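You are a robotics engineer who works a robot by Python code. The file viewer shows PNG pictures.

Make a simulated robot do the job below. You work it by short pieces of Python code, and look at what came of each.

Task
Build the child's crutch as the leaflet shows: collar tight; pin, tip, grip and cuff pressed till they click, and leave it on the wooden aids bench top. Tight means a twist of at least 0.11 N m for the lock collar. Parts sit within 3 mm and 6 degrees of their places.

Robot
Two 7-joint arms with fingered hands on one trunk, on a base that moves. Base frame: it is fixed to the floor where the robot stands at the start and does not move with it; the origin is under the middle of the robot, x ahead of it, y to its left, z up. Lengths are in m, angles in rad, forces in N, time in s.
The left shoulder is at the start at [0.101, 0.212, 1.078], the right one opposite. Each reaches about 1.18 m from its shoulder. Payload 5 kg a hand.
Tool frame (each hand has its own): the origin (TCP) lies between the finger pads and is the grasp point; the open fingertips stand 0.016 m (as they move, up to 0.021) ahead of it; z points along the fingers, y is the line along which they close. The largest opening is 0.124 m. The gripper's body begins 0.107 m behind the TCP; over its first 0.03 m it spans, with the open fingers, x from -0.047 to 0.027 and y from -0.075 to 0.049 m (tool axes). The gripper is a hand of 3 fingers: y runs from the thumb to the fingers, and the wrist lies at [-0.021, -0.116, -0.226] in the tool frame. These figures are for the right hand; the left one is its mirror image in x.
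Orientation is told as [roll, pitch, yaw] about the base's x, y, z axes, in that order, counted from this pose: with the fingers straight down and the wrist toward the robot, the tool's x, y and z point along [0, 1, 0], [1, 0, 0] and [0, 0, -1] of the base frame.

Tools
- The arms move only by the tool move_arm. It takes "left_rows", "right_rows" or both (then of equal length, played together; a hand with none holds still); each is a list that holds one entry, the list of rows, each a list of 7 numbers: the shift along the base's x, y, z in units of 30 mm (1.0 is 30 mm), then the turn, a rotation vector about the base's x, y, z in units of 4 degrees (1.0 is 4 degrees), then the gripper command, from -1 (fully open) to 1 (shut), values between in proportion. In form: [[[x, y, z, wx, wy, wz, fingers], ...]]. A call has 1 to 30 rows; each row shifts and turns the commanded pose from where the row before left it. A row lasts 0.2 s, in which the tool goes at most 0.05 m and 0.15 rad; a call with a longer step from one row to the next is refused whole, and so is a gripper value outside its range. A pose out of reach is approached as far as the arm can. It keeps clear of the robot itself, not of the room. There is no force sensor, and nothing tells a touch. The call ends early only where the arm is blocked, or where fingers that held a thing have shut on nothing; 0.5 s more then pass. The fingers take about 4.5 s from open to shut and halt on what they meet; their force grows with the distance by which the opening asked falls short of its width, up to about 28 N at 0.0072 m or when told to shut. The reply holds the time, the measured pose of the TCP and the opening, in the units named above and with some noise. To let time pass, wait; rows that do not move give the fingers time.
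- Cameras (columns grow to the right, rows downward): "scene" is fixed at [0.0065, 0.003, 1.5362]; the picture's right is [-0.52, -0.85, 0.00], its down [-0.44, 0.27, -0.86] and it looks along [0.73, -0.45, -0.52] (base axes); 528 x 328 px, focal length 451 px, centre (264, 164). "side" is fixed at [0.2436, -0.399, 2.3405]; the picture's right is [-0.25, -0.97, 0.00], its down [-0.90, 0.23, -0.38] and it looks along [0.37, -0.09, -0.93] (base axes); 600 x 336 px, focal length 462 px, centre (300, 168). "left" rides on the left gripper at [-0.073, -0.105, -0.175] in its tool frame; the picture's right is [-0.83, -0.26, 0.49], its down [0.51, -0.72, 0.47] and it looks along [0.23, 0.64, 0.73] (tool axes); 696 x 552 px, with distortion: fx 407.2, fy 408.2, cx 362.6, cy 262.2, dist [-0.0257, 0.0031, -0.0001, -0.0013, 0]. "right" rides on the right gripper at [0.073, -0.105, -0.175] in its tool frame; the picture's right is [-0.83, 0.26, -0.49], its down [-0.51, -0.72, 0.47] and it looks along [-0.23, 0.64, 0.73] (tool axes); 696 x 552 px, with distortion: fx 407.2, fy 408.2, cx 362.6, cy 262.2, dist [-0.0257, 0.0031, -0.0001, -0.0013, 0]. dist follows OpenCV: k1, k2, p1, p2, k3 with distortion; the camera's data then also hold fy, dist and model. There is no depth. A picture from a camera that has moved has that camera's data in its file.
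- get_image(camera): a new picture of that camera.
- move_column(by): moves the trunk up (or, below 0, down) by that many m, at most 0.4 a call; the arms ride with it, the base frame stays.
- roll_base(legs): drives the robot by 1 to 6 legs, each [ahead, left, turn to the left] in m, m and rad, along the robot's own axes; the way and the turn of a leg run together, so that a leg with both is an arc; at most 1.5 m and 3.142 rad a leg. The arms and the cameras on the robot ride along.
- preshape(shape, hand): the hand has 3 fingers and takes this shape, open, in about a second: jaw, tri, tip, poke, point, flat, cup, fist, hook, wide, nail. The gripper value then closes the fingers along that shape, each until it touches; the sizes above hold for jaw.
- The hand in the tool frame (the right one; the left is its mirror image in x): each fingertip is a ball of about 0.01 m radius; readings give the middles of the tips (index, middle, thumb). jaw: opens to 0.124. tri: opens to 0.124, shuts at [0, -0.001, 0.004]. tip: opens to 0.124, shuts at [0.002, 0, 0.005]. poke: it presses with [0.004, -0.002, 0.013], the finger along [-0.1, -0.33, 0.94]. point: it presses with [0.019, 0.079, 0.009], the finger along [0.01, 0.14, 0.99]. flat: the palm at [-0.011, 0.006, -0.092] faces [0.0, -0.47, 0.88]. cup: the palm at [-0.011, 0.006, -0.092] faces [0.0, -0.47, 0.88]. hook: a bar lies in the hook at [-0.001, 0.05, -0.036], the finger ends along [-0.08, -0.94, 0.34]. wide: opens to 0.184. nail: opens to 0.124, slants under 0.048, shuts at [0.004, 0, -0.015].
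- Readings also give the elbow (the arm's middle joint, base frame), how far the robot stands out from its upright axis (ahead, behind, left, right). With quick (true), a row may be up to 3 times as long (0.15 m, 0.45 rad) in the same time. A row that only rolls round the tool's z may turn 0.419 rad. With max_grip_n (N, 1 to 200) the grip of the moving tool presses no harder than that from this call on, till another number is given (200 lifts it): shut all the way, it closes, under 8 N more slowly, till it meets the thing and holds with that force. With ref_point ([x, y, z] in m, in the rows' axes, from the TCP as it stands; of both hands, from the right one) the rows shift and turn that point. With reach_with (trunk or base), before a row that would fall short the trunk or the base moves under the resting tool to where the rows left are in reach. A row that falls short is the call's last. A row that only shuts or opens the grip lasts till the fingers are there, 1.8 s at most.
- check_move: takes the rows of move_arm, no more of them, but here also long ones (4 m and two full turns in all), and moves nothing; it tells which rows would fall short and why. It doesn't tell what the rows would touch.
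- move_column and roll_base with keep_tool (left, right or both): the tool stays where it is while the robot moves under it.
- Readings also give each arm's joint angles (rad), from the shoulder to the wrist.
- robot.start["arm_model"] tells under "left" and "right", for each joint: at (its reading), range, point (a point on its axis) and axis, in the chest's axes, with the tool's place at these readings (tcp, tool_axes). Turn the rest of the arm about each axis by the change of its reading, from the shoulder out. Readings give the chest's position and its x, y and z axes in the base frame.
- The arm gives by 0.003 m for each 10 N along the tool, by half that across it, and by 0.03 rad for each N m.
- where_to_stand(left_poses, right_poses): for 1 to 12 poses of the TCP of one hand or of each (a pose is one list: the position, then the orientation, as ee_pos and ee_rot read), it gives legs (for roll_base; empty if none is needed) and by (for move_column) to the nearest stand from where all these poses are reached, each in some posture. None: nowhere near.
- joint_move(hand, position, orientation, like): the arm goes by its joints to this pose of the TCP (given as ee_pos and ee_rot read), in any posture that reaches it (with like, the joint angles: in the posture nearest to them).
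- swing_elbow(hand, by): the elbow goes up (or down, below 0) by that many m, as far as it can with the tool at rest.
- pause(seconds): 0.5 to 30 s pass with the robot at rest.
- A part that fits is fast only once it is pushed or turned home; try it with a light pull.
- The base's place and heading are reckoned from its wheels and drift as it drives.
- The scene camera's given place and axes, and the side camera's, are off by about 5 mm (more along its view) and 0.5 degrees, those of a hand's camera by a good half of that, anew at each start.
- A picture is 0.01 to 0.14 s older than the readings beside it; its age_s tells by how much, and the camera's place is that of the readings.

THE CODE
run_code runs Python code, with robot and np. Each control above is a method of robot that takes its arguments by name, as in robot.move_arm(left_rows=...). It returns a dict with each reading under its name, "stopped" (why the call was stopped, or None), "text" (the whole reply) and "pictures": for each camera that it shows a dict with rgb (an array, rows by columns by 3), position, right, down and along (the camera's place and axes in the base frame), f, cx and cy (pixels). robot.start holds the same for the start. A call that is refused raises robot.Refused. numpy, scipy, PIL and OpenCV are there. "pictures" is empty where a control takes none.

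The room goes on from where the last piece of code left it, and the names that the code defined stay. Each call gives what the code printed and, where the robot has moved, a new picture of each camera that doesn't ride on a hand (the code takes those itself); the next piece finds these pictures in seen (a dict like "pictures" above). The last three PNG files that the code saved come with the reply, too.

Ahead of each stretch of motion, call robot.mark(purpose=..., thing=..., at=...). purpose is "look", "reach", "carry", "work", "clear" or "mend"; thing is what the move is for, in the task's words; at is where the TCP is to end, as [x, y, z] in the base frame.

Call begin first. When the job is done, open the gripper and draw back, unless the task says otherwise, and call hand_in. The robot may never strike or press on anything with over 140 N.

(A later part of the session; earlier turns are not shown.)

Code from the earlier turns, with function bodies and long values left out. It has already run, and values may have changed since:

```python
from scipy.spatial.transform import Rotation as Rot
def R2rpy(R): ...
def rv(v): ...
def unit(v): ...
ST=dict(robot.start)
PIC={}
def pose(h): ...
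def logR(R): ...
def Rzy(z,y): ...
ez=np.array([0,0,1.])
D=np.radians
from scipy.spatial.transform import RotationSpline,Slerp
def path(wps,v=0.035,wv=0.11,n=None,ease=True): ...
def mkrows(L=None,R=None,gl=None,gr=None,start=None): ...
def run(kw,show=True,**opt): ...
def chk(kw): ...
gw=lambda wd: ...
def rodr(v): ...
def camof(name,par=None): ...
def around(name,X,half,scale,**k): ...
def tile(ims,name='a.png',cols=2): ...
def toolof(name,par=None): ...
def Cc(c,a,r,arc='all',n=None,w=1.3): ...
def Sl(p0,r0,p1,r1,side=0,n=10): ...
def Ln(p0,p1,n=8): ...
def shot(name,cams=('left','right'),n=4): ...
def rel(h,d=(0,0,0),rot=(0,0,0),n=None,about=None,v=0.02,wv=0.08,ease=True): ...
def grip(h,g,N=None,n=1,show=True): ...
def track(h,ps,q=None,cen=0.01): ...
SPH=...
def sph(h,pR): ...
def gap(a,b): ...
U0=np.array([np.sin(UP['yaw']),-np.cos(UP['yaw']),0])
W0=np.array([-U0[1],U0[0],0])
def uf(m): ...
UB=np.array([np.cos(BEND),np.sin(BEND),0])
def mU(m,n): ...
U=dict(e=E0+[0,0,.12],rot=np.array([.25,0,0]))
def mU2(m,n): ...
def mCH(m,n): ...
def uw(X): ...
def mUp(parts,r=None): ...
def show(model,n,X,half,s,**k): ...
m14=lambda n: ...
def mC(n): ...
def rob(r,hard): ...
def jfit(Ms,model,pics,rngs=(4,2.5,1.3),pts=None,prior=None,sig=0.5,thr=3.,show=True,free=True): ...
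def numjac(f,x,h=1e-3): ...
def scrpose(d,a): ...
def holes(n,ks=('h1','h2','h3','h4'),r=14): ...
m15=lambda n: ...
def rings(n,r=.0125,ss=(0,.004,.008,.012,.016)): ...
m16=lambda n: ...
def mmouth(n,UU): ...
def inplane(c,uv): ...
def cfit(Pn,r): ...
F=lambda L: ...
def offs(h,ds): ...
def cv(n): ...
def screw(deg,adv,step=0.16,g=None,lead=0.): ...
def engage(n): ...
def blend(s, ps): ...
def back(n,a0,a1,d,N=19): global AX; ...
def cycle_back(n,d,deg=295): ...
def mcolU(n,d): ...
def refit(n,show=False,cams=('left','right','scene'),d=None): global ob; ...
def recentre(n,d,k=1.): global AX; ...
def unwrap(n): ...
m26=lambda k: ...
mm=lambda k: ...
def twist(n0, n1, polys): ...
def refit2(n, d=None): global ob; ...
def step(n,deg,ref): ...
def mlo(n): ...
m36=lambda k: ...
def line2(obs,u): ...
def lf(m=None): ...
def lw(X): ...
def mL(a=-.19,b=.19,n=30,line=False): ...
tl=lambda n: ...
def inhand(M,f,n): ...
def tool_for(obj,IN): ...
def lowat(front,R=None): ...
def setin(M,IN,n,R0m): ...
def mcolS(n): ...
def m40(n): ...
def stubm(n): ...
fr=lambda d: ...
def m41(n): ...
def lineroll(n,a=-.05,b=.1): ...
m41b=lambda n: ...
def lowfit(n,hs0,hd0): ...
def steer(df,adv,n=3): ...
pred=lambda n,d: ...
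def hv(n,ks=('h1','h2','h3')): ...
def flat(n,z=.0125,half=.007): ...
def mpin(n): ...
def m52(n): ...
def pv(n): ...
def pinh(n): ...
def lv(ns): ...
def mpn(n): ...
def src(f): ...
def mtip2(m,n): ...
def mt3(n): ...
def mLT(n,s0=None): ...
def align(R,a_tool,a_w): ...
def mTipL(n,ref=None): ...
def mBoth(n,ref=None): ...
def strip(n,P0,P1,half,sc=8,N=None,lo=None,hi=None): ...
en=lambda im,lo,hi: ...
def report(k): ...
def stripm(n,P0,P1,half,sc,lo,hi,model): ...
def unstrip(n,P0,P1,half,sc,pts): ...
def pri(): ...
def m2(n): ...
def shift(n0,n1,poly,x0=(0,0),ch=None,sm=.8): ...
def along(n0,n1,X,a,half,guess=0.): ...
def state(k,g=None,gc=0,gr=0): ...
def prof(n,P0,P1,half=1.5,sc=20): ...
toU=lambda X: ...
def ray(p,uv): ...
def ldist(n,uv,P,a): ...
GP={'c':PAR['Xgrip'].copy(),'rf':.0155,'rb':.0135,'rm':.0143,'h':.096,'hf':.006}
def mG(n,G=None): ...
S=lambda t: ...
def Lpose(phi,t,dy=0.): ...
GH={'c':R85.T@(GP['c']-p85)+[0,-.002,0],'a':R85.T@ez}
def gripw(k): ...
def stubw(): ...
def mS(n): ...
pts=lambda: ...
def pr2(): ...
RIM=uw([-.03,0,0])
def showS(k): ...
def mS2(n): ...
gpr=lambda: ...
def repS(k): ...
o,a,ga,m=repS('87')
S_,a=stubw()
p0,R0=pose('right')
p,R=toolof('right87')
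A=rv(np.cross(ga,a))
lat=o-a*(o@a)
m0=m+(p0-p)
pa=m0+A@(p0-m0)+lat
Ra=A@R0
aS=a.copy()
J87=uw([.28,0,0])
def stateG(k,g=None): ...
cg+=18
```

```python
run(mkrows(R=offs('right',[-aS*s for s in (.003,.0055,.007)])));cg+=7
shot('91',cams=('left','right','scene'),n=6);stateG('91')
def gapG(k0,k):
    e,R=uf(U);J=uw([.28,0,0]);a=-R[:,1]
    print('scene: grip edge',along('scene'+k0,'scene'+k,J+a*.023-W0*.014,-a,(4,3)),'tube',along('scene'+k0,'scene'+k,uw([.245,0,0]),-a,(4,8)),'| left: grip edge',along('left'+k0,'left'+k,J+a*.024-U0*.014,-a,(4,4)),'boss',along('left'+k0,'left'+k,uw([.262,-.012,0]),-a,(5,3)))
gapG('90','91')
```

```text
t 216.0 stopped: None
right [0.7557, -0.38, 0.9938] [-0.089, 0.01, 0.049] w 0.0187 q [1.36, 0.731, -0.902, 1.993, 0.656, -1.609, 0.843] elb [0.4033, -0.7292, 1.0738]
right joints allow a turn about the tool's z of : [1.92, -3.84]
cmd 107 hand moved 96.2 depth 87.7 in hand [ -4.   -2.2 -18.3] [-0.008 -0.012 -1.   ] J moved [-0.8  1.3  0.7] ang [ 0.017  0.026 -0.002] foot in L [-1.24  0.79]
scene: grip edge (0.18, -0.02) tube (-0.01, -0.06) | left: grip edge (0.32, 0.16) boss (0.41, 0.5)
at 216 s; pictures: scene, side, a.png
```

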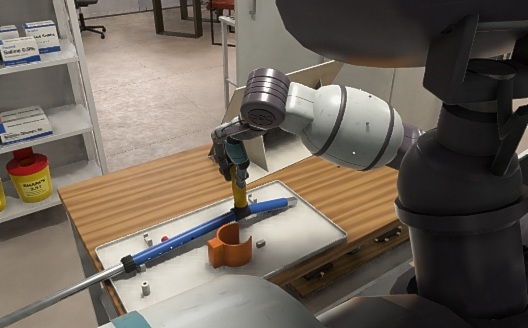

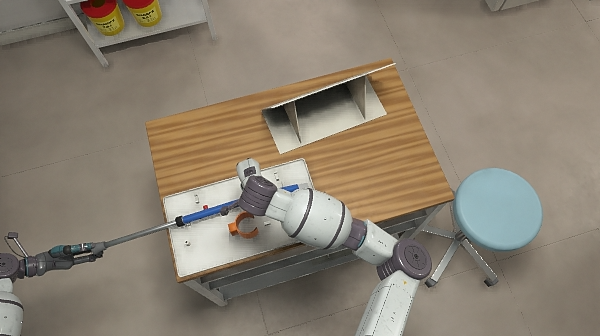

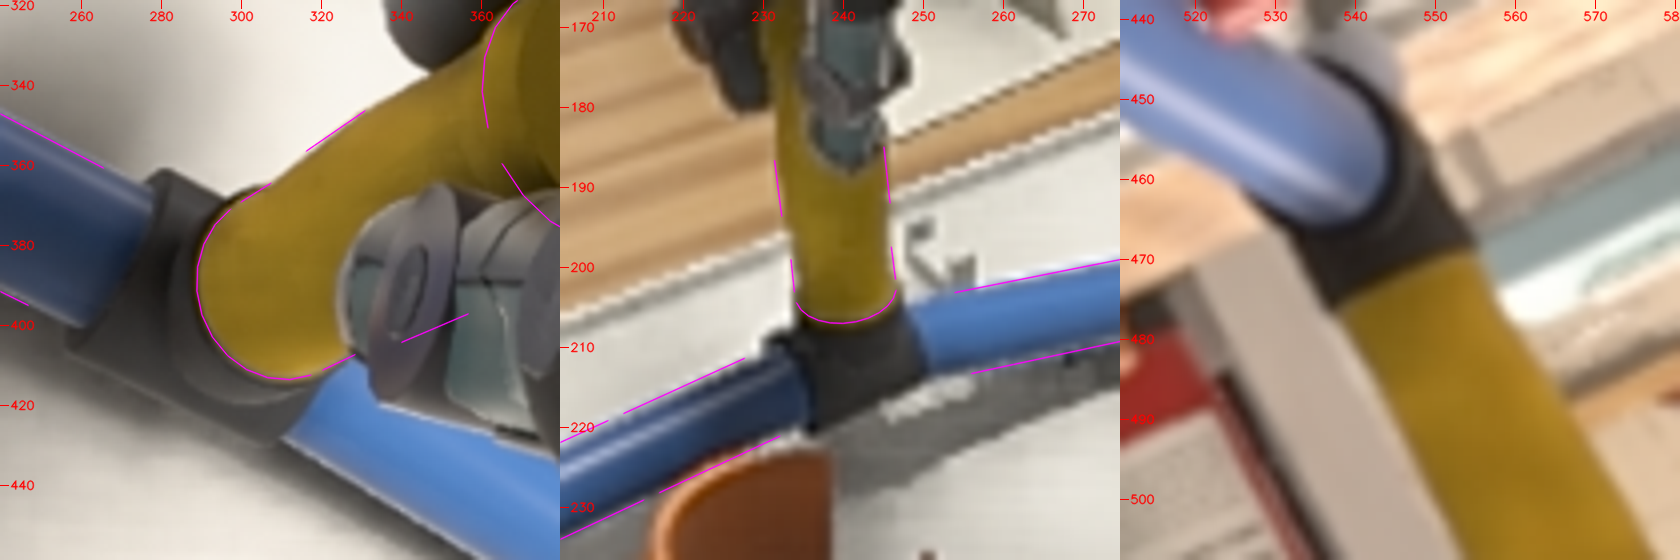

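```python
robot.mark(purpose='work',thing='grip',at=list(map(float,pose('right')[0]+aS*.008)))
run(mkrows(R=offs('right',[aS*s for s in (.006,.012,.016,.019)])));cg-=19
shot('92',cams=('left','right','scene'),n=6)
e,R=uf(U);J=uw([.28,0,0]);a=-R[:,1]
print('scene: grip edge',along('scene91','scene92',J+a*.023-W0*.014,a,(4,3),6),'tube',along('scene91','scene92',uw([.30,0,0]),a,(4,7),6))
tile([around('right'+k,(310,390),(70,70),4,gain=1.3) for k in('91','92')]+[around('scene92',J,(35,35),8,gain=1.3)]+[around('left'+k,J,(35,35),8,gain=1.3) for k in('91','92')],'a.png',cols=3)
CC=np.array([.668,-.31,.89])
tile([around('right86',CC,(100,80),4),around('right71',CC,(120,90),3.3),around('right84',CC,(120,100),3.3),around('scene86',CC,(33,28),12)],'b.png')
```

```text
t 217.2 stopped: None
right [0.7553, -0.3795, 1.003] [-0.09, 0.016, 0.05] w 0.0184 q [1.372, 0.726, -0.894, 1.995, 0.672, -1.628, 0.838] elb [0.4061, -0.7264, 1.0757]
right joints allow a turn about the tool's z of : [1.92, -3.84]
scene: grip edge (6.6, 0.5) tube (6.98, 0.33)
at 217 s; pictures: scene, side, a.png, b.png
```

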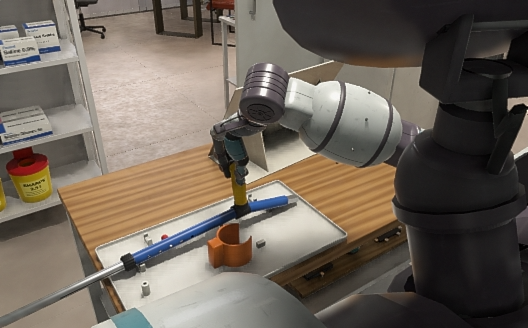

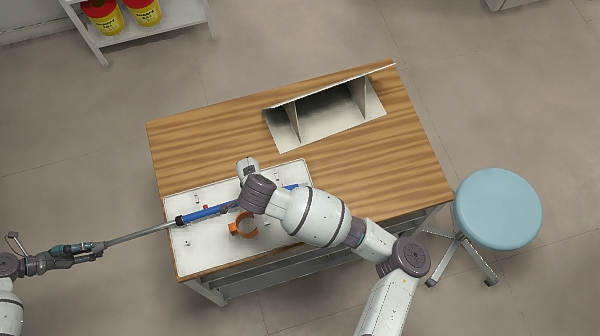

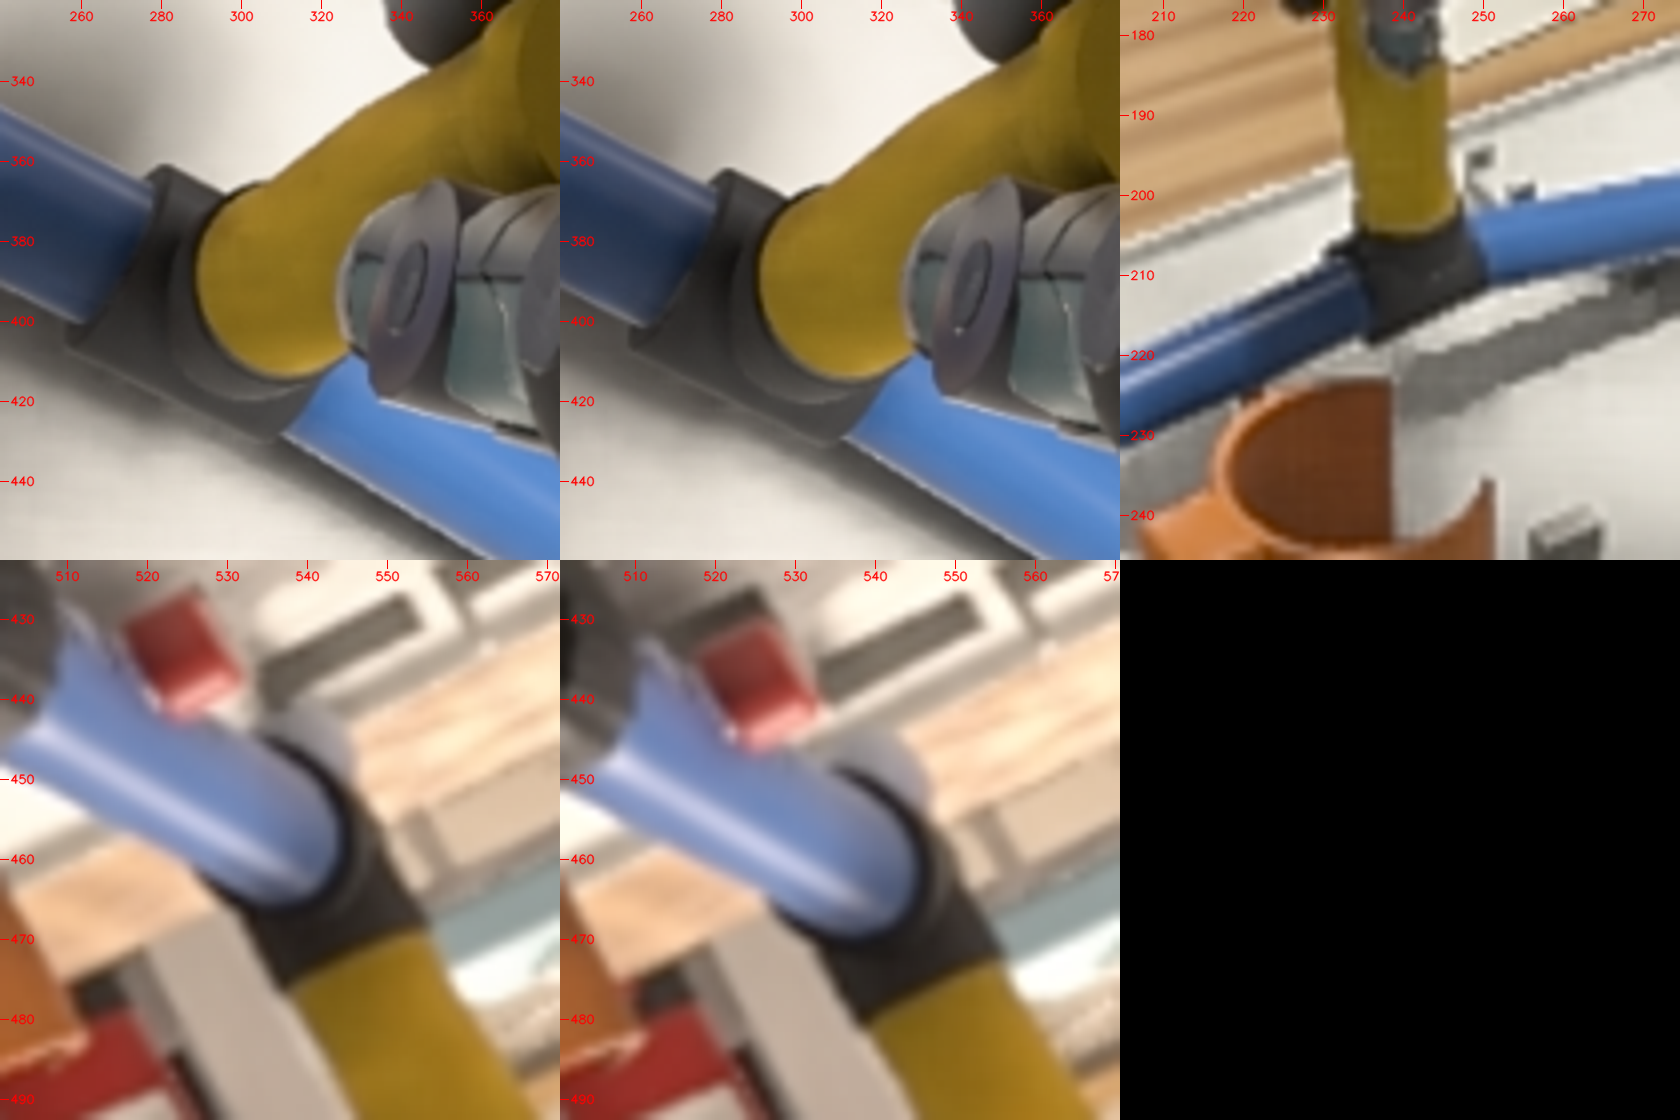

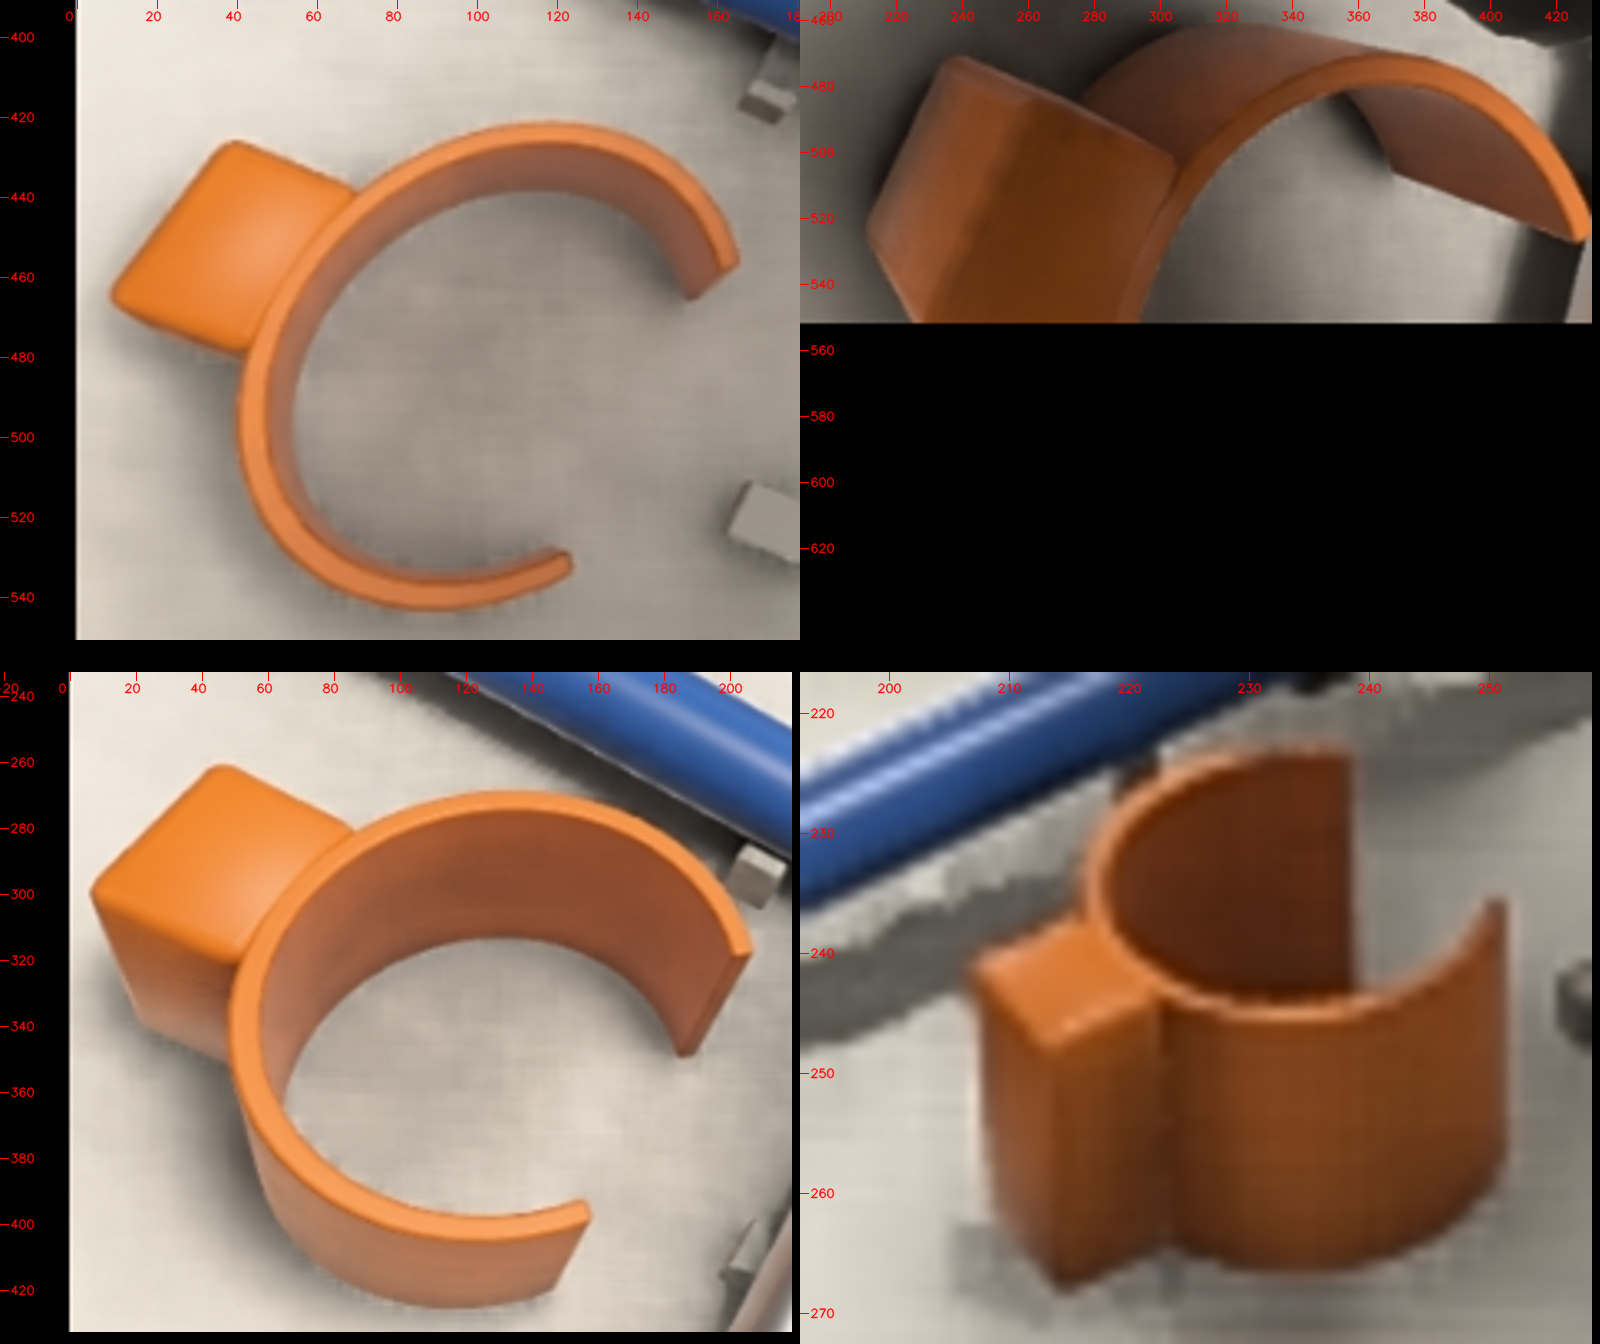

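```python
CF={'o':np.array([.667,-.283,.914]),'rot':np.zeros(3),'hw':.0135,'dc':.046,'R':.0365,'Ri':.033,'h':.059}
RC0=np.c_[U0,W0,ez]
def cff(m=None): m=m or CF;return m['o'],rodr(m['rot'])@RC0
def mCuff(n,fr=None,bottom=True):
    o,R=fr or cff();x,y,z=R.T;hw=CF['hw'];c=o+x*CF['dc'];cam=camof(n)['position'];h=CF['h'];out=[]
    top=(cam-o)@z>0;zz=0 if top else -h;oo=o+z*zz;cc=c+z*zz
    out+=[Cc(cc,z,CF['R'],(.5,2.3,-x),14),Cc(cc,z,CF['R'],(-2.3,-.5,-x),14),Cc(cc,z,CF['Ri'],(-2.3,2.3,-x),30)]
    q=oo-z*(.0007 if top else -.0007)
    out+=[Ln(q-x*hw-y*.009,q-x*hw+y*.009)]+[Ln(q-x*.009+y*hw*s,q+x*.008+y*hw*s) for s in(1,-1)]
    return out
tile([show(mCuff,'right86',CC,(100,80),4),show(mCuff,'right71',CC,(120,90),3.3),show(mCuff,'right84',CC,(120,100),3.3),show(mCuff,'scene86',CC,(33,28),12)],'b.png')
def cw(X): o,R=cff();return o+R@np.array(X)
P=lambda:[(n,cw(X()),np.array(uv,float),s) for n,X,uv,s in [('right86',lambda:[-CF['hw'],CF['hw'],0],(37,424),1),('right86',lambda:[-CF['hw'],-CF['hw'],0],(7,466),1),('right84',lambda:[-CF['hw'],CF['hw'],0],(45,259),1),('right84',lambda:[-CF['hw'],-CF['hw'],0],(5,300),1),('scene86',lambda:[-CF['hw'],CF['hw'],0],(206.3,240.8),.6),('scene86',lambda:[-CF['hw'],-CF['hw'],0],(213.5,248.3),.6),('scene86',lambda:[-CF['hw'],-CF['hw'],-CF['h']],(214.7,269),.6),('right86',lambda:[CF['dc'],0,0],(104,480),2),('right84',lambda:[CF['dc'],0,0],(129,333),2)]]
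cpr=lambda:CF['rot'][:2]/.002
jfit([(CF,['o','rot','hw','dc','h'])],mCuff,['right86','right84','scene86'],rngs=(0,),pts=P,prior=cpr,show=False)
jfit([(CF,['o','rot','hw','dc','h','R','Ri'])],mCuff,['right86','right84','right71','scene86'],rngs=(4,2.5,1.5),pts=P,prior=cpr)
tile([show(mCuff,'right86',CC,(100,80),4),show(mCuff,'right71',CC,(120,90),3.3),show(mCuff,'right84',CC,(120,100),3.3),show(mCuff,'scene86',CC,(33,28),12)],'b.png')
```

```text
right86 65/82 0.29 | right84 63/82 0.38 | right71 31/82 0.39 | scene86 81/82 0.28 | pts [0.5 1.4 0.7 2.  0.3 0.8 0.4 3.  5. ]
  o [ 667.5 -284.2  912.6]+-[0.5 0.4 0.6]  rot [ 0.9 -0.   6.9]+-[2.  2.  2.3]  hw 13.7+-[0.1]  dc 44.1+-[0.2]  h 58.8+-[1.8]  R 37.0+-[0.2]  Ri 33.8+-[0.1]  n_right86 [ 0.2 -1.2 -0.4 -1.  -0.2  0.6]  n_right84 [-0.5 -0.1 -0.5 -0.6  0.2  0.1]  n_right71 [-0.2  0.1  0.8 -0.2  0.3  0. ]
at 217 s; pictures: b.png
```

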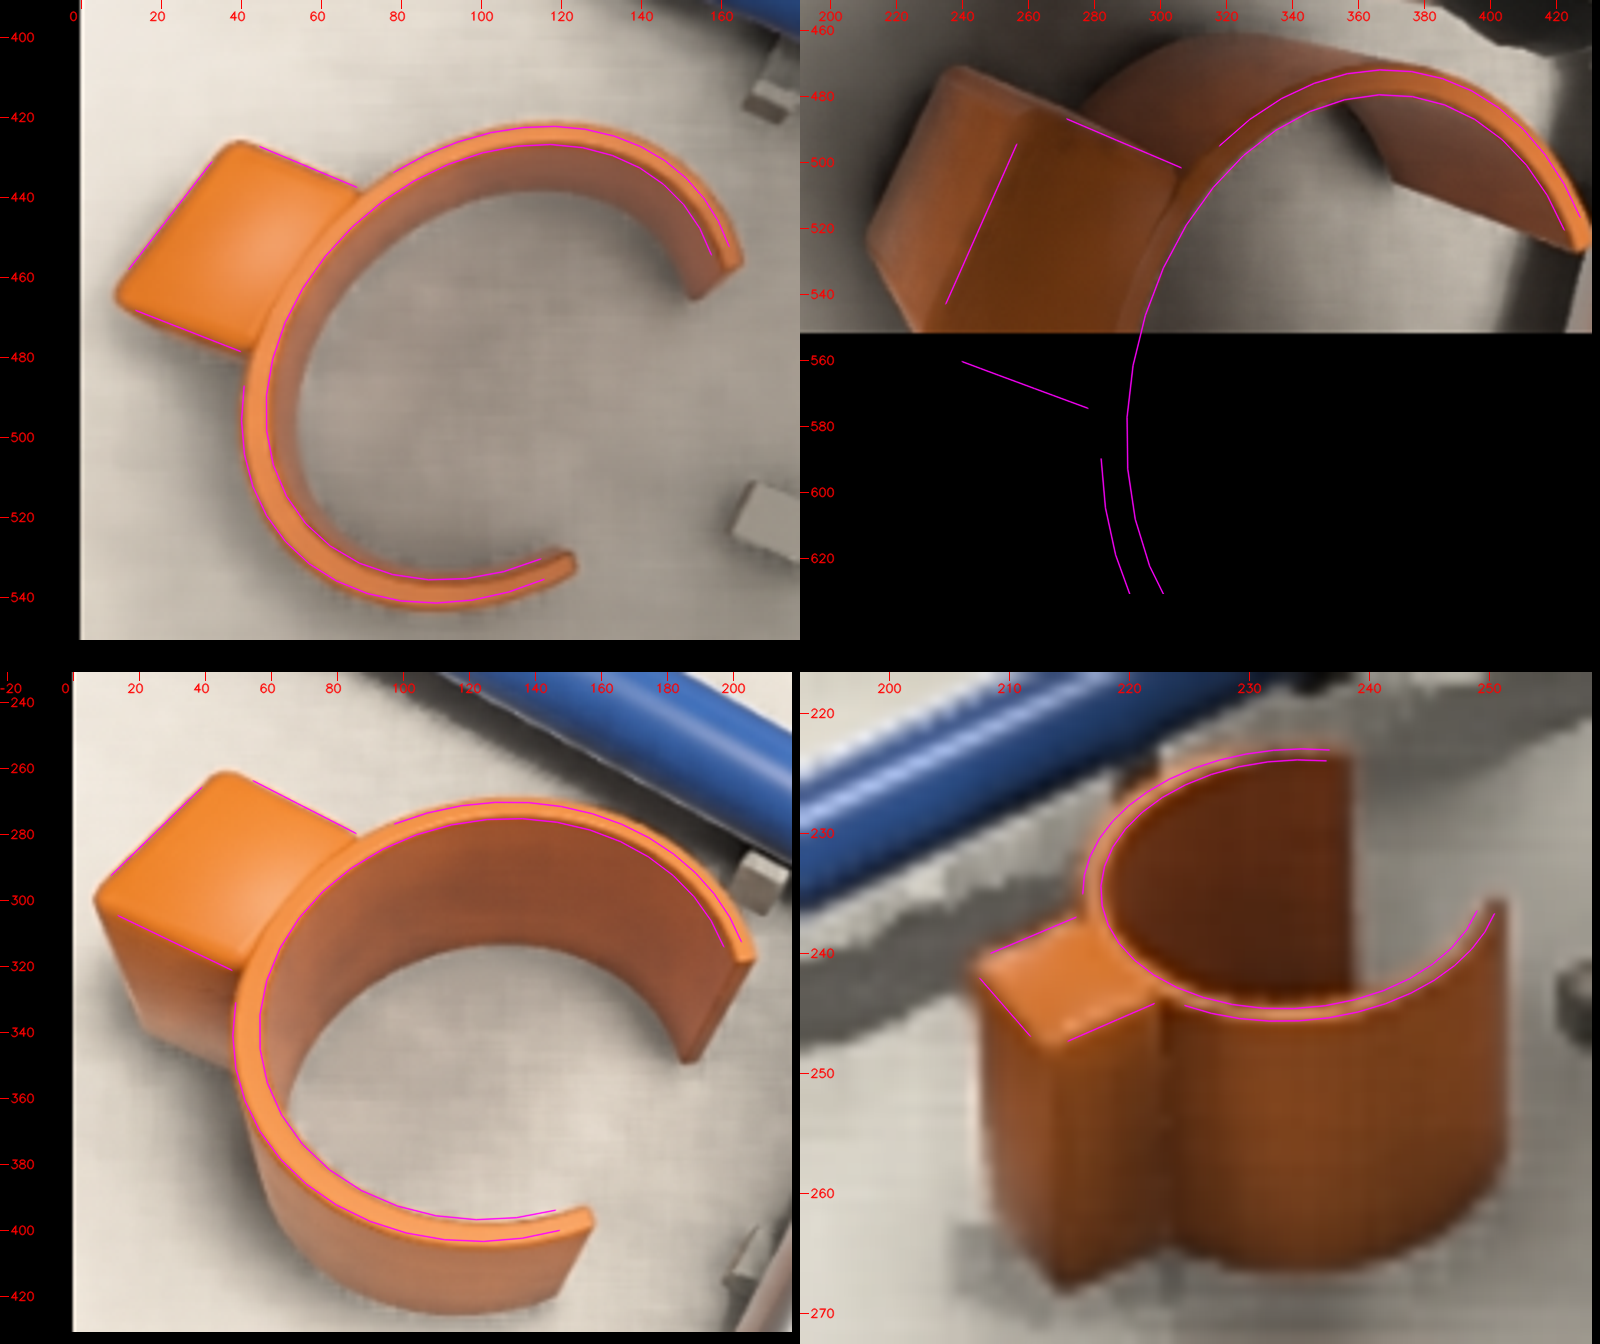

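```python
CF['R']=.0378;CF['dc']=.0445
oc,Rc=cff();Rk=Rzy(-ez,-Rc[:,0]);CO=np.array([-.0037,-.0016,-.0085]);pk=oc-Rk@CO;print(pk,R2rpy(Rk))
p0,R0=pose('right');sl=Slerp([0,1],Rot.from_matrix([R0,Rk]));S=lambda t:sl(t).as_matrix()
R1=path([(p0,R0),(p0+aS*.04,S(.03)),(np.array([.72,-.335,1.05]),S(.4)),(pk+[.004,-.004,.085],S(.9)),(pk+ez*.04,Rk)],v=.03,wv=.13)
print(len(R1),[p_.round(3).tolist() for p_,_ in R1])
# after the pick
Rpz=Rzy(-U0,-ez);ppz=np.array([.768,-.62,.955])
axr=unit(Rk[:,2]+Rpz[:,2]);
for sg in (1,-1):
    print(sg,(rv(axr*sg*np.pi/2)@Rk)[:,1].round(2))
sg=1 if (rv(axr*np.pi/2)@Rk)[0,1]>0 else -1
Q=lambda t:rv(axr*sg*np.pi*t)@Rk
R2=path([(pk,Rk),(pk+[-.004,0,.05],Q(.02)),(np.array([.645,-.34,1.0]),Q(.2)),(np.array([.645,-.5,1.02]),Q(.48)),(np.array([.70,-.62,1.0]),Q(.76)),(ppz+[0,-.01,.008],Q(.97)),(ppz,Rpz)],v=.035,wv=.135)
allp=R1+[(pk,Rk)]+R2
for (p_,R_),(q,m) in zip(allp,track('right',allp)): print(p_.round(3),(p_+R_@[-.021,-.116,-.226]).round(3),q.round(2),np.round(m,2))
print(len(R2));chk(mkrows(R=allp[1::2]+[allp[-1]]))
```

```text
[ 0.6637 -0.2828  0.9041] [0.     0.     1.6276]
15 [[0.756, -0.379, 1.016], [0.756, -0.377, 1.042], [0.75, -0.368, 1.047], [0.742, -0.358, 1.049], [0.733, -0.348, 1.05], [0.724, -0.34, 1.05], [0.717, -0.332, 1.05], [0.709, -0.324, 1.047], [0.7, -0.316, 1.041], [0.69, -0.307, 1.032], [0.68, -0.298, 1.019], [0.672, -0.291, 1.003], [0.667, -0.286, 0.982], [0.664, -0.283, 0.957], [0.664, -0.283, 0.944]]
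1 [ 0.68  0.54 -0.5 ]
-1 [-0.73  0.46 -0.5 ]
[ 0.756 -0.379  1.016] [ 0.644 -0.387  1.245] [ 1.41  0.73 -0.91  2.    0.7  -1.63  0.84] 0.38
[ 0.756 -0.377  1.042] [ 0.645 -0.388  1.27 ] [ 1.46  0.74 -0.91  2.    0.76 -1.64  0.82] 0.37
[ 0.75  -0.368  1.047] [ 0.642 -0.395  1.276] [ 1.48  0.76 -0.92  2.    0.83 -1.57  0.73] 0.44
[ 0.742 -0.358  1.049] [ 0.639 -0.4    1.278] [ 1.48  0.78 -0.93  2.01  0.9  -1.51  0.63] 0.5
[ 0.733 -0.348  1.05 ] [ 0.638 -0.404  1.279] [ 1.49  0.79 -0.94  2.02  0.98 -1.45  0.53] 0.5
[ 0.724 -0.34   1.05 ] [ 0.639 -0.409  1.28 ] [ 1.5   0.8  -0.95  2.02  1.06 -1.4   0.41] 0.5
[ 0.717 -0.332  1.05 ] [ 0.642 -0.413  1.28 ] [ 1.5   0.81 -0.95  2.01  1.14 -1.35  0.29] 0.51
[ 0.709 -0.324  1.047] [ 0.646 -0.415  1.277] [ 1.5   0.81 -0.96  2.    1.22 -1.32  0.16] 0.52
[ 0.7   -0.316  1.041] [ 0.651 -0.415  1.27 ] [ 1.5   0.81 -0.96  1.98  1.3  -1.29  0.03] 0.53
[ 0.69  -0.307  1.032] [ 0.655 -0.414  1.261] [ 1.49  0.8  -0.97  1.97  1.37 -1.28 -0.1 ] 0.54
[ 0.68  -0.298  1.019] [ 0.661 -0.41   1.247] [ 1.48  0.79 -0.99  1.95  1.44 -1.27 -0.24] 0.56
[ 0.672 -0.291  1.003] [ 0.668 -0.406  1.231] [ 1.47  0.78 -1.    1.93  1.51 -1.27 -0.38] 0.58
[ 0.667 -0.286  0.982] [ 0.679 -0.401  1.209] [ 1.45  0.76 -1.02  1.89  1.57 -1.27 -0.53] 0.62
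[ 0.664 -0.283  0.957] [ 0.687 -0.399  1.184] [ 1.43  0.75 -1.04  1.86  1.59 -1.27 -0.64] 0.65
[ 0.664 -0.283  0.944] [ 0.691 -0.397  1.17 ] [ 1.42  0.74 -1.05  1.84  1.61 -1.27 -0.7 ] 0.67
[ 0.664 -0.283  0.904] [ 0.691 -0.397  1.13 ] [ 1.38  0.74 -1.07  1.82  1.58 -1.23 -0.74] 0.7
[ 0.663 -0.283  0.92 ] [ 0.691 -0.398  1.145] [ 1.4   0.74 -1.07  1.83  1.59 -1.25 -0.71] 0.69
[ 0.66  -0.283  0.949] [ 0.692 -0.398  1.174] [ 1.43  0.74 -1.06  1.84  1.62 -1.28 -0.65] 0.67
[ 0.655 -0.29   0.973] [ 0.696 -0.407  1.196] [ 1.46  0.76 -1.05  1.84  1.67 -1.31 -0.53] 0.67
[ 0.65  -0.304  0.985] [ 0.701 -0.424  1.204] [ 1.47  0.78 -1.04  1.83  1.71 -1.33 -0.43] 0.68
[ 0.647 -0.319  0.993] [ 0.706 -0.444  1.207] [ 1.48  0.81 -1.04  1.82  1.76 -1.34 -0.33] 0.66
[ 0.645 -0.334  0.998] [ 0.712 -0.464  1.207] [ 1.48  0.83 -1.03  1.8   1.8  -1.36 -0.25] 0.65
[ 0.645 -0.35   1.003] [ 0.719 -0.485  1.205] [ 1.48  0.86 -1.03  1.77  1.84 -1.37 -0.16] 0.64
[ 0.645 -0.369  1.007] [ 0.725 -0.511  1.203] [ 1.48  0.88 -1.03  1.74  1.88 -1.39 -0.08] 0.62
[ 0.645 -0.393  1.011] [ 0.729 -0.542  1.2  ] [ 1.48  0.92 -1.03  1.72  1.93 -1.4  -0.01] 0.6
[ 0.645 -0.42   1.014] [ 0.732 -0.576  1.196] [ 1.47  0.96 -1.02  1.69  1.98 -1.42  0.05] 0.58
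[ 0.645 -0.449  1.017] [ 0.734 -0.612  1.192] [ 1.46  1.   -1.02  1.65  2.02 -1.45  0.12] 0.56
[ 0.645 -0.476  1.019] [ 0.734 -0.647  1.186] [ 1.46  1.03 -1.02  1.61  2.06 -1.47  0.18] 0.54
[ 0.645 -0.5    1.02 ] [ 0.733 -0.679  1.179] [ 1.45  1.06 -1.02  1.58  2.09 -1.48  0.25] 0.52
[ 0.647 -0.523  1.019] [ 0.733 -0.709  1.171] [ 1.44  1.09 -1.03  1.54  2.13 -1.5   0.32] 0.51
[ 0.653 -0.546  1.017] [ 0.735 -0.739  1.162] [ 1.44  1.1  -1.03  1.49  2.15 -1.52  0.39] 0.48
[ 0.661 -0.569  1.014] [ 0.738 -0.769  1.153] [ 1.43  1.11 -1.04  1.42  2.17 -1.55  0.46] 0.46
[ 0.671 -0.589  1.011] [ 0.742 -0.795  1.143] [ 1.43  1.11 -1.04  1.36  2.19 -1.57  0.54] 0.44
[ 0.682 -0.605  1.007] [ 0.745 -0.817  1.134] [ 1.44  1.1  -1.05  1.3   2.21 -1.59  0.62] 0.42
[ 0.694 -0.617  1.003] [ 0.748 -0.833  1.125] [ 1.44  1.09 -1.06  1.25  2.22 -1.59  0.72] 0.41
[ 0.705 -0.621  0.998] [ 0.749 -0.842  1.117] [ 1.43  1.09 -1.06  1.22  2.23 -1.59  0.82] 0.42
[ 0.721 -0.624  0.992] [ 0.755 -0.849  1.108] [ 1.44  1.07 -1.07  1.18  2.24 -1.58  0.93] 0.42
[ 0.739 -0.627  0.985] [ 0.762 -0.854  1.099] [ 1.44  1.05 -1.07  1.13  2.24 -1.58  1.04] 0.43
[ 0.756 -0.629  0.977] [ 0.768 -0.857  1.091] [ 1.44  1.03 -1.08  1.09  2.24 -1.57  1.15] 0.44
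[ 0.766 -0.63   0.968] [ 0.768 -0.858  1.082] [ 1.44  1.02 -1.08  1.08  2.24 -1.55  1.27] 0.45
[ 0.768 -0.628  0.96 ] [ 0.762 -0.855  1.075] [ 1.42  1.03 -1.08  1.1   2.25 -1.53  1.38] 0.48
[ 0.768 -0.62   0.955] [ 0.758 -0.847  1.071] [ 1.4   1.04 -1.07  1.13  2.25 -1.5   1.45] 0.51
26
every row is in reach
at 217 s; pictures: scene, side
```

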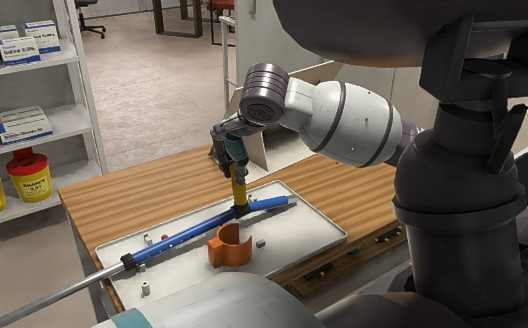

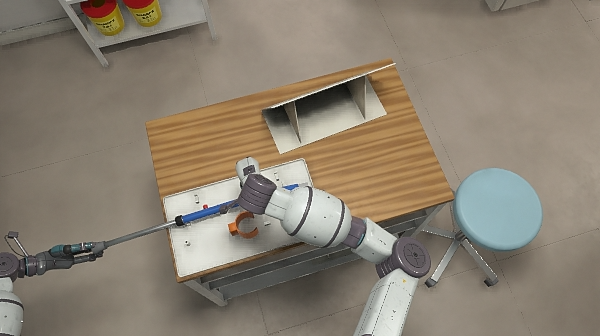

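```python
def segd(P,a,b_):
    d=b_-a;t=np.clip((P-a)@d/(d@d),0,1);return np.linalg.norm(P-a-t[:,None]*d,axis=1)
def crcaps(e,R):
    J=e+R[:,0]*.28;return [(J,J-R[:,1]*.108,.017),(e,J,.0123),(J,J+R@UB*.16,.0123)]
def crgap(ps,caps,extra=None):
    P=sph('right',ps);r=SPH[:,3]
    if extra is not None: P=np.vstack([P,ps[0]+extra[:,:3]@ps[1].T]);r=np.r_[r,extra[:,3]]
    return min((segd(P,a,b_)-r-rr).min() for a,b_,rr in caps)
e,RU=uf(U);caps=crcaps(e+ez*.007,RU);print(SPH.round(3).tolist())
R1=path([(p0,R0),(p0+aS*.045,S(.03)),(np.array([.72,-.335,1.058]),S(.4)),(pk+[.004,-.004,.09],S(.9)),(pk+ez*.04,Rk)],v=.03,wv=.13)
g_=[round(crgap(x,caps),3) for x in R1+[(pk,Rk)]];print(g_)
assert min(g_[2:])>.008
robot.mark(purpose='reach',thing='cuff',at=list(map(float,pk)))
run(mkrows(L=rel('left',rot=-W0*D(1.5),about=RIM,n=2)),show=False)
grip('right',gw(.042))
run(mkrows(R=R1,gr=[gw(.042)]*4+[gw(.038)],start={'right':(p0,R0)}))
shot('93',cams=('left','right','scene','side'),n=6)
tile([show(mCuff,'right93',oc,(100,100),4,gain=1.3),show(mCuff,'scene93',oc+ez*.02,(50,50),8,gain=1.3),show(mCuff,'left93',oc+ez*.01,(50,40),8,gain=1.3)])
```

```text
[[0.0, 0.03, 0.0, 0.025], [0.0, -0.03, 0.0, 0.02], [-0.004, 0.05, -0.04, 0.033], [0.0, 0.03, -0.1, 0.04], [0.0, -0.04, -0.04, 0.025], [0.0, -0.04, -0.09, 0.03], [-0.005, -0.03, -0.14, 0.045], [-0.021, -0.08, -0.18, 0.05], [-0.021, -0.116, -0.226, 0.06], [-0.021, -0.15, -0.27, 0.085], [0.076, -0.113, -0.185, 0.025], [0.04, -0.1, -0.19, 0.02]]
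[np.float64(-0.01), np.float64(0.002), np.float64(0.012), np.float64(0.016), np.float64(0.023), np.float64(0.032), np.float64(0.041), np.float64(0.049), np.float64(0.053), np.float64(0.057), np.float64(0.062), np.float64(0.067), np.float64(0.07), np.float64(0.067), np.float64(0.066), np.float64(0.061), np.float64(0.035)]
t 219.4 right width 0.0423 [[0.0078, 0.0315, 0.005], [-0.0161, 0.0306, 0.0051], [-0.0002, -0.0313, 0.0026]]
t 223.0 stopped: None
right [0.6635, -0.2824, 0.9437] [-0.005, -0.003, 1.629] w 0.037 q [1.306, 0.684, -0.885, 1.845, 1.531, -1.384, -0.7] elb [0.4013, -0.7095, 1.0478]
right joints allow a turn about the tool's z of : [3.142, -2.618]
at 223 s; pictures: scene, side, a.png
```

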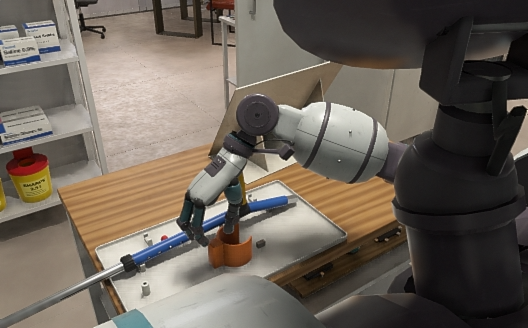

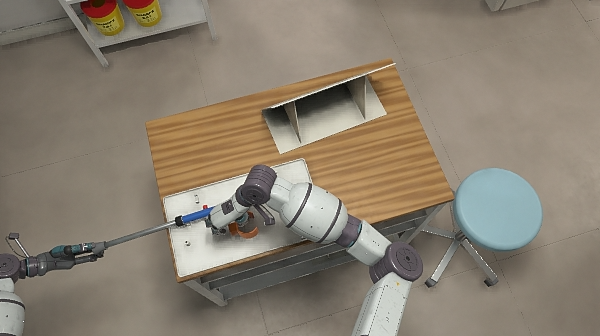

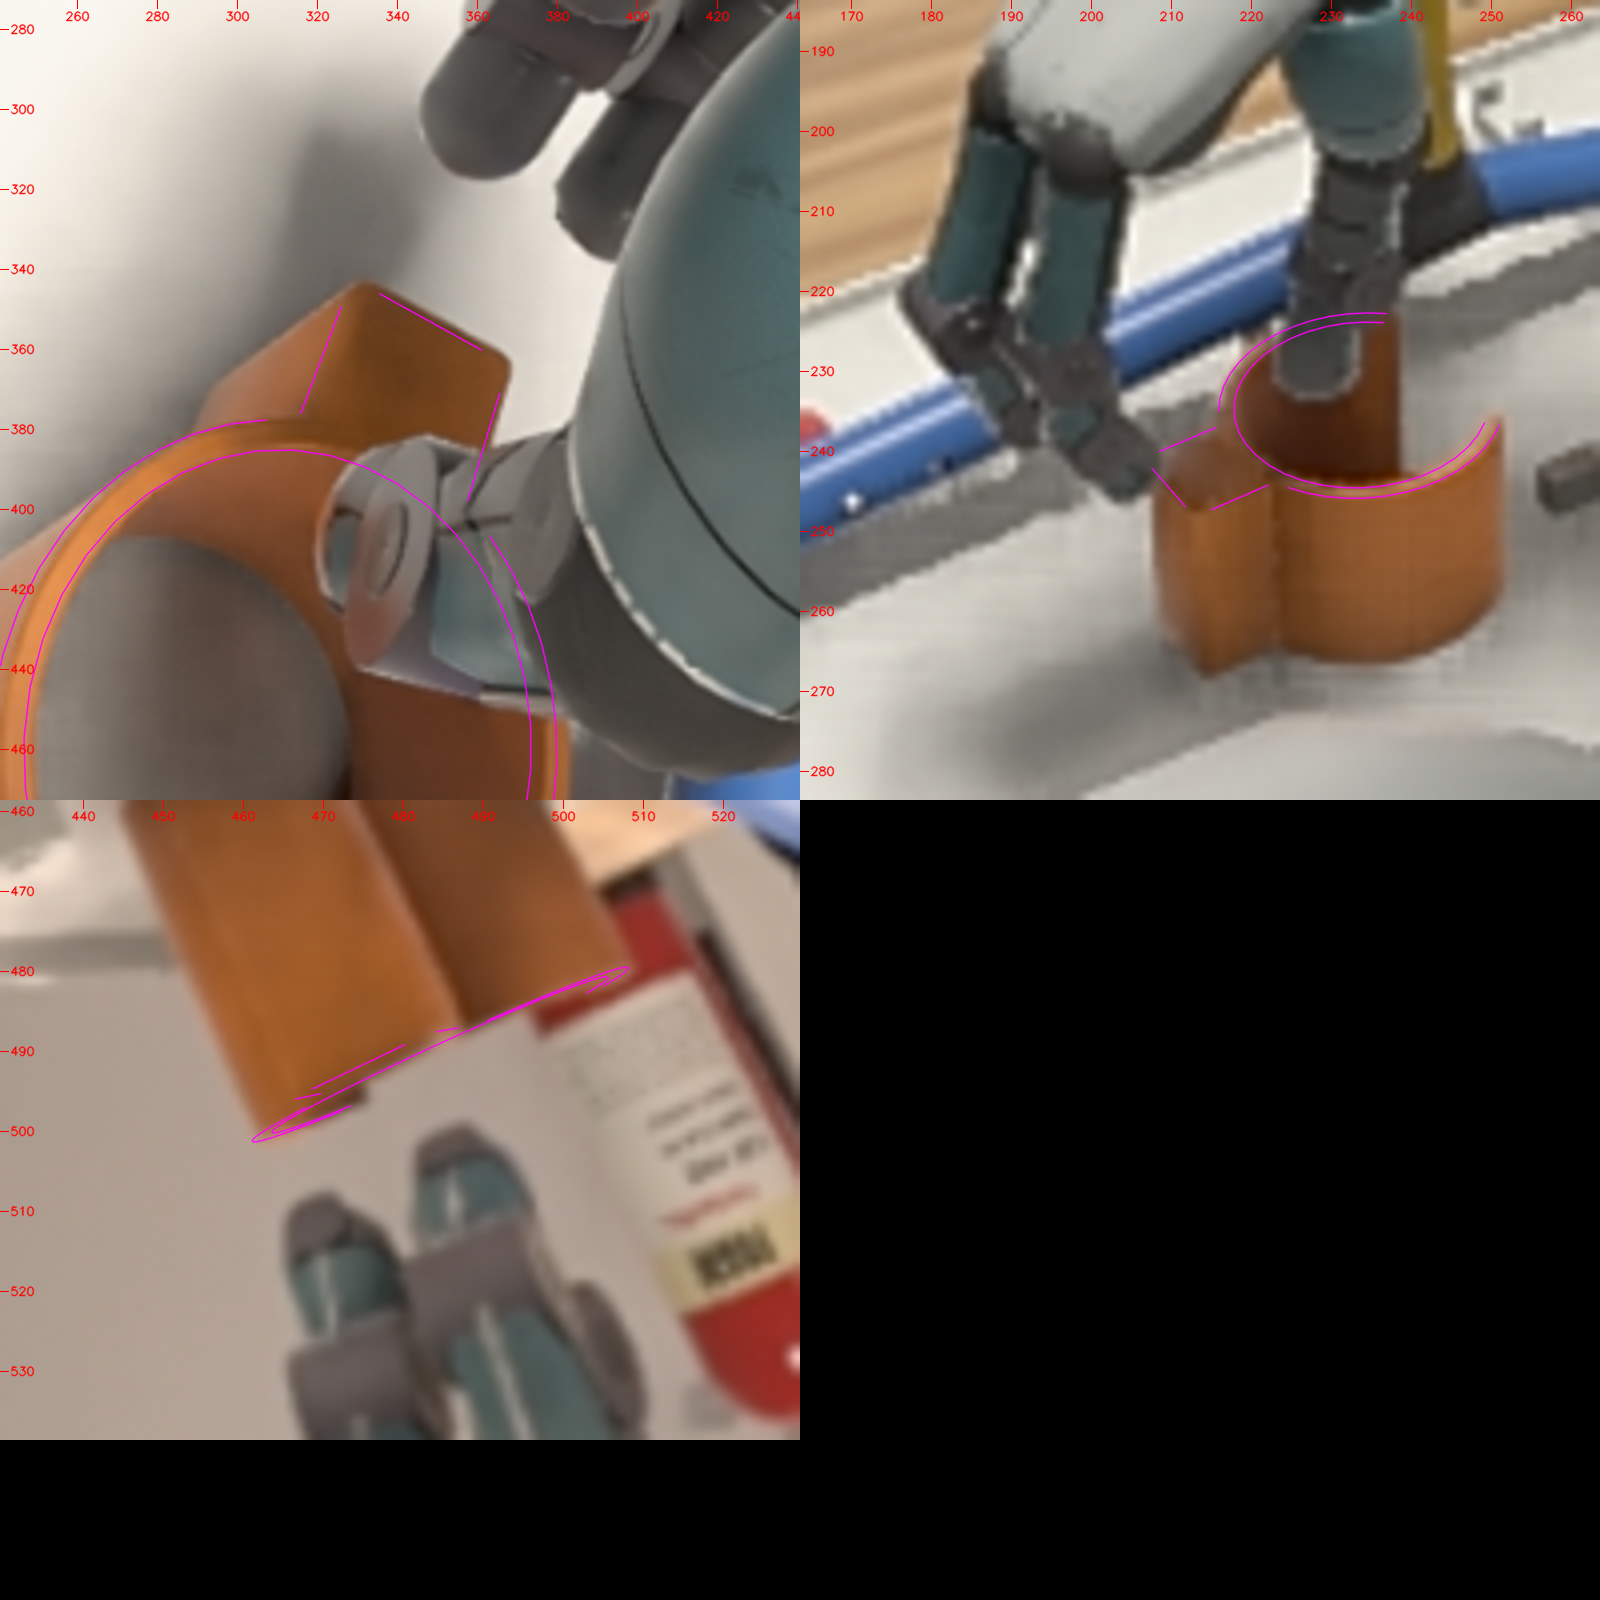

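```python
PIC['right93']['occ']=[[(316,400),(328,383),(350,378),(383,376),(400,312),(696,270),(696,440),(440,470),(390,470),(378,455),(326,444)]]
CF2=dict(CF);C0=CF['o'].copy();r0=CF['rot'].copy()
jfit([(CF2,['o','rot'])],lambda n:mCuff(n,cff(CF2)),['right93'],rngs=(4,2.5,1.5),prior=lambda:np.r_[(CF2['o']-C0)/[.002,.002,.0008],(CF2['rot']-r0)/.003],free=False)
p,R=toolof('right93');o2,R2_=cff(CF2);print(R.T@(o2-p),logR(Rzy(-ez,-R2_[:,0])@R.T))
Rk=Rzy(-ez,-R2_[:,0]);d=o2-Rk@CO-p;print(d)
run(mkrows(R=rel('right',d,logR(Rk@R.T),n=4)),show=False)
shot('94',cams=('left','right','scene'),n=6)
tile([show(lambda n:mCuff(n,cff(CF2)),'right94',oc,(70,70),4,gain=1.3),show(mCuff,'scene94',oc,(35,35),8,gain=1.3),show(mCuff,'left94',oc,(35,35),8,gain=1.3)],cols=3)
```

```text
right93 61/82 0.28
  o [ 667.9 -284.   914.6]+-[0.2 0.2 0.3]  rot [-1.8 -2.2 11.4]+-[2.7 2.9 2.5]
[-0.0042 -0.0023  0.0299] [-0.0023  0.0046  0.0033]
[ 0.0007 -0.0006 -0.0384]
at 224 s; pictures: scene, side, a.png
```

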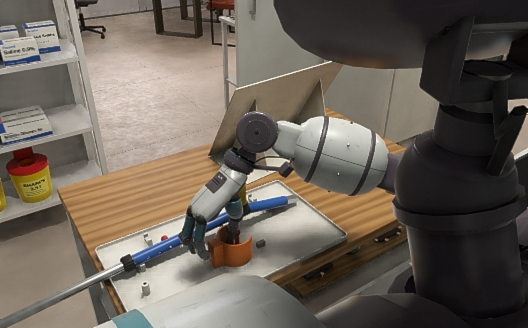

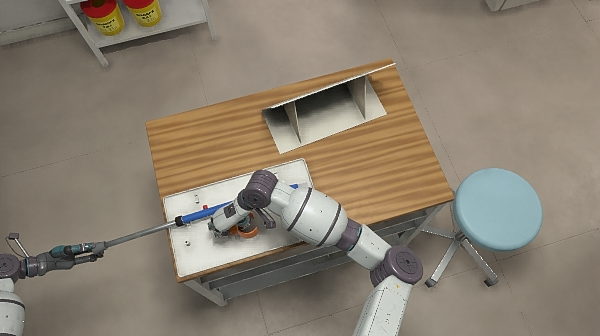

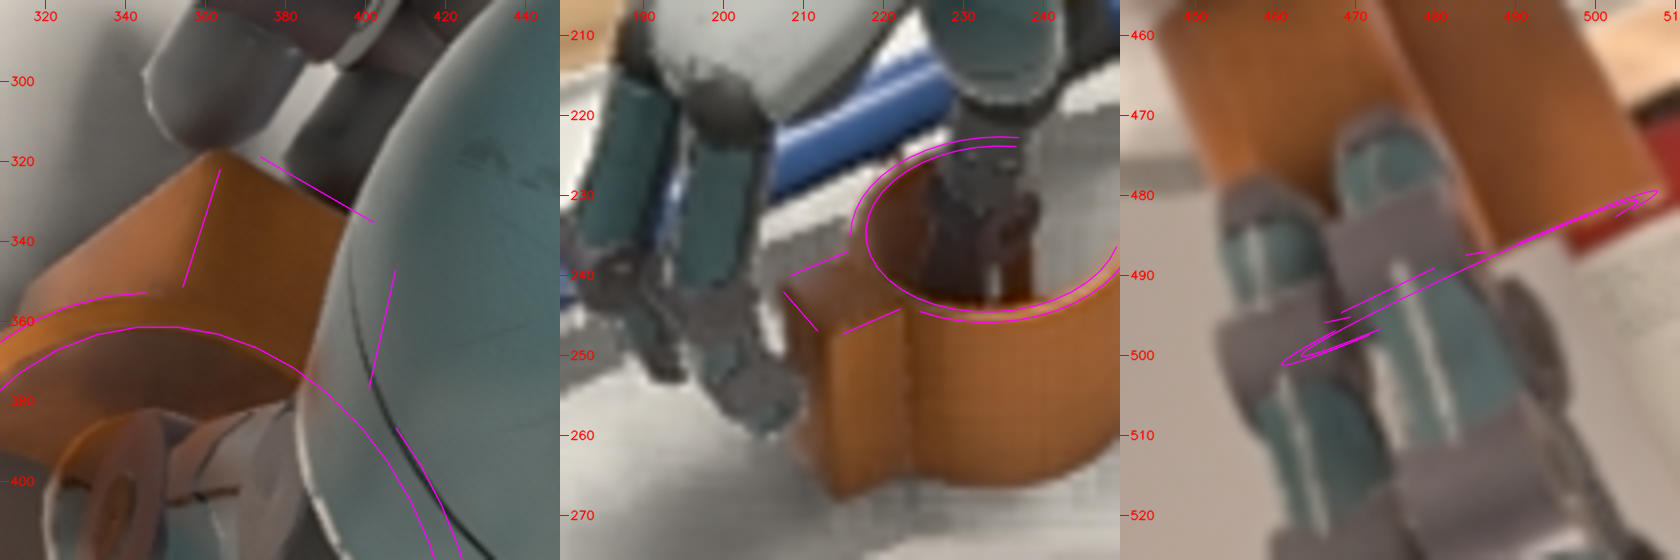

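```python
PIC['right94']['occ']=PIC['right93']['occ'];CF3=dict(CF2);C0=CF2['o'].copy()
jfit([(CF3,['o','rot'])],lambda n:mCuff(n,cff(CF3)),['right94'],rngs=(4,2.5,1.5),prior=lambda:np.r_[(CF3['o']-C0)/[.002,.002,.0008],(CF3['rot']-r0)/.003],free=False)
p,R=toolof('right94');print(R.T@(CF3['o']-p),ST['right_fingertips'])
T=p+np.array(ST['right_fingertips'])@R.T;print(((T-oc)@Rc*1e3).round(1))
x,y,z=Rc.T
mm=lambda n:[Cc(t,unit(t-camof(n)['position']),.009) for t in T[:2]]+[Ln(oc-x*.0137+y*s*.0137,oc-x*.0137+y*s*.0137-z*.058) for s in(1,-1)]
tile([show(mm,'left94',oc-ez*.015,(35,35),11,gain=1.3),show(mm,'scene94',oc-ez*.01,(35,35),11,gain=1.3)])
```

```text
right94 52/82 0.62
  o [ 667.  -284.8  914. ]+-[0.2 0.2 0.3]  rot [0.8 0.2 3.8]+-[2.7 2.9 2.7]
[-0.0042 -0.0012 -0.008 ] [[0.0079, 0.0289, 0.0044], [-0.016, 0.0289, 0.0055], [-0.0003, -0.0304, 0.0041]]
[[-29.5 -12.6 -11. ]
 [-29.5  11.3 -12. ]
 [ 29.8  -4.5 -10.7]]
at 224 s; pictures: a.png
```

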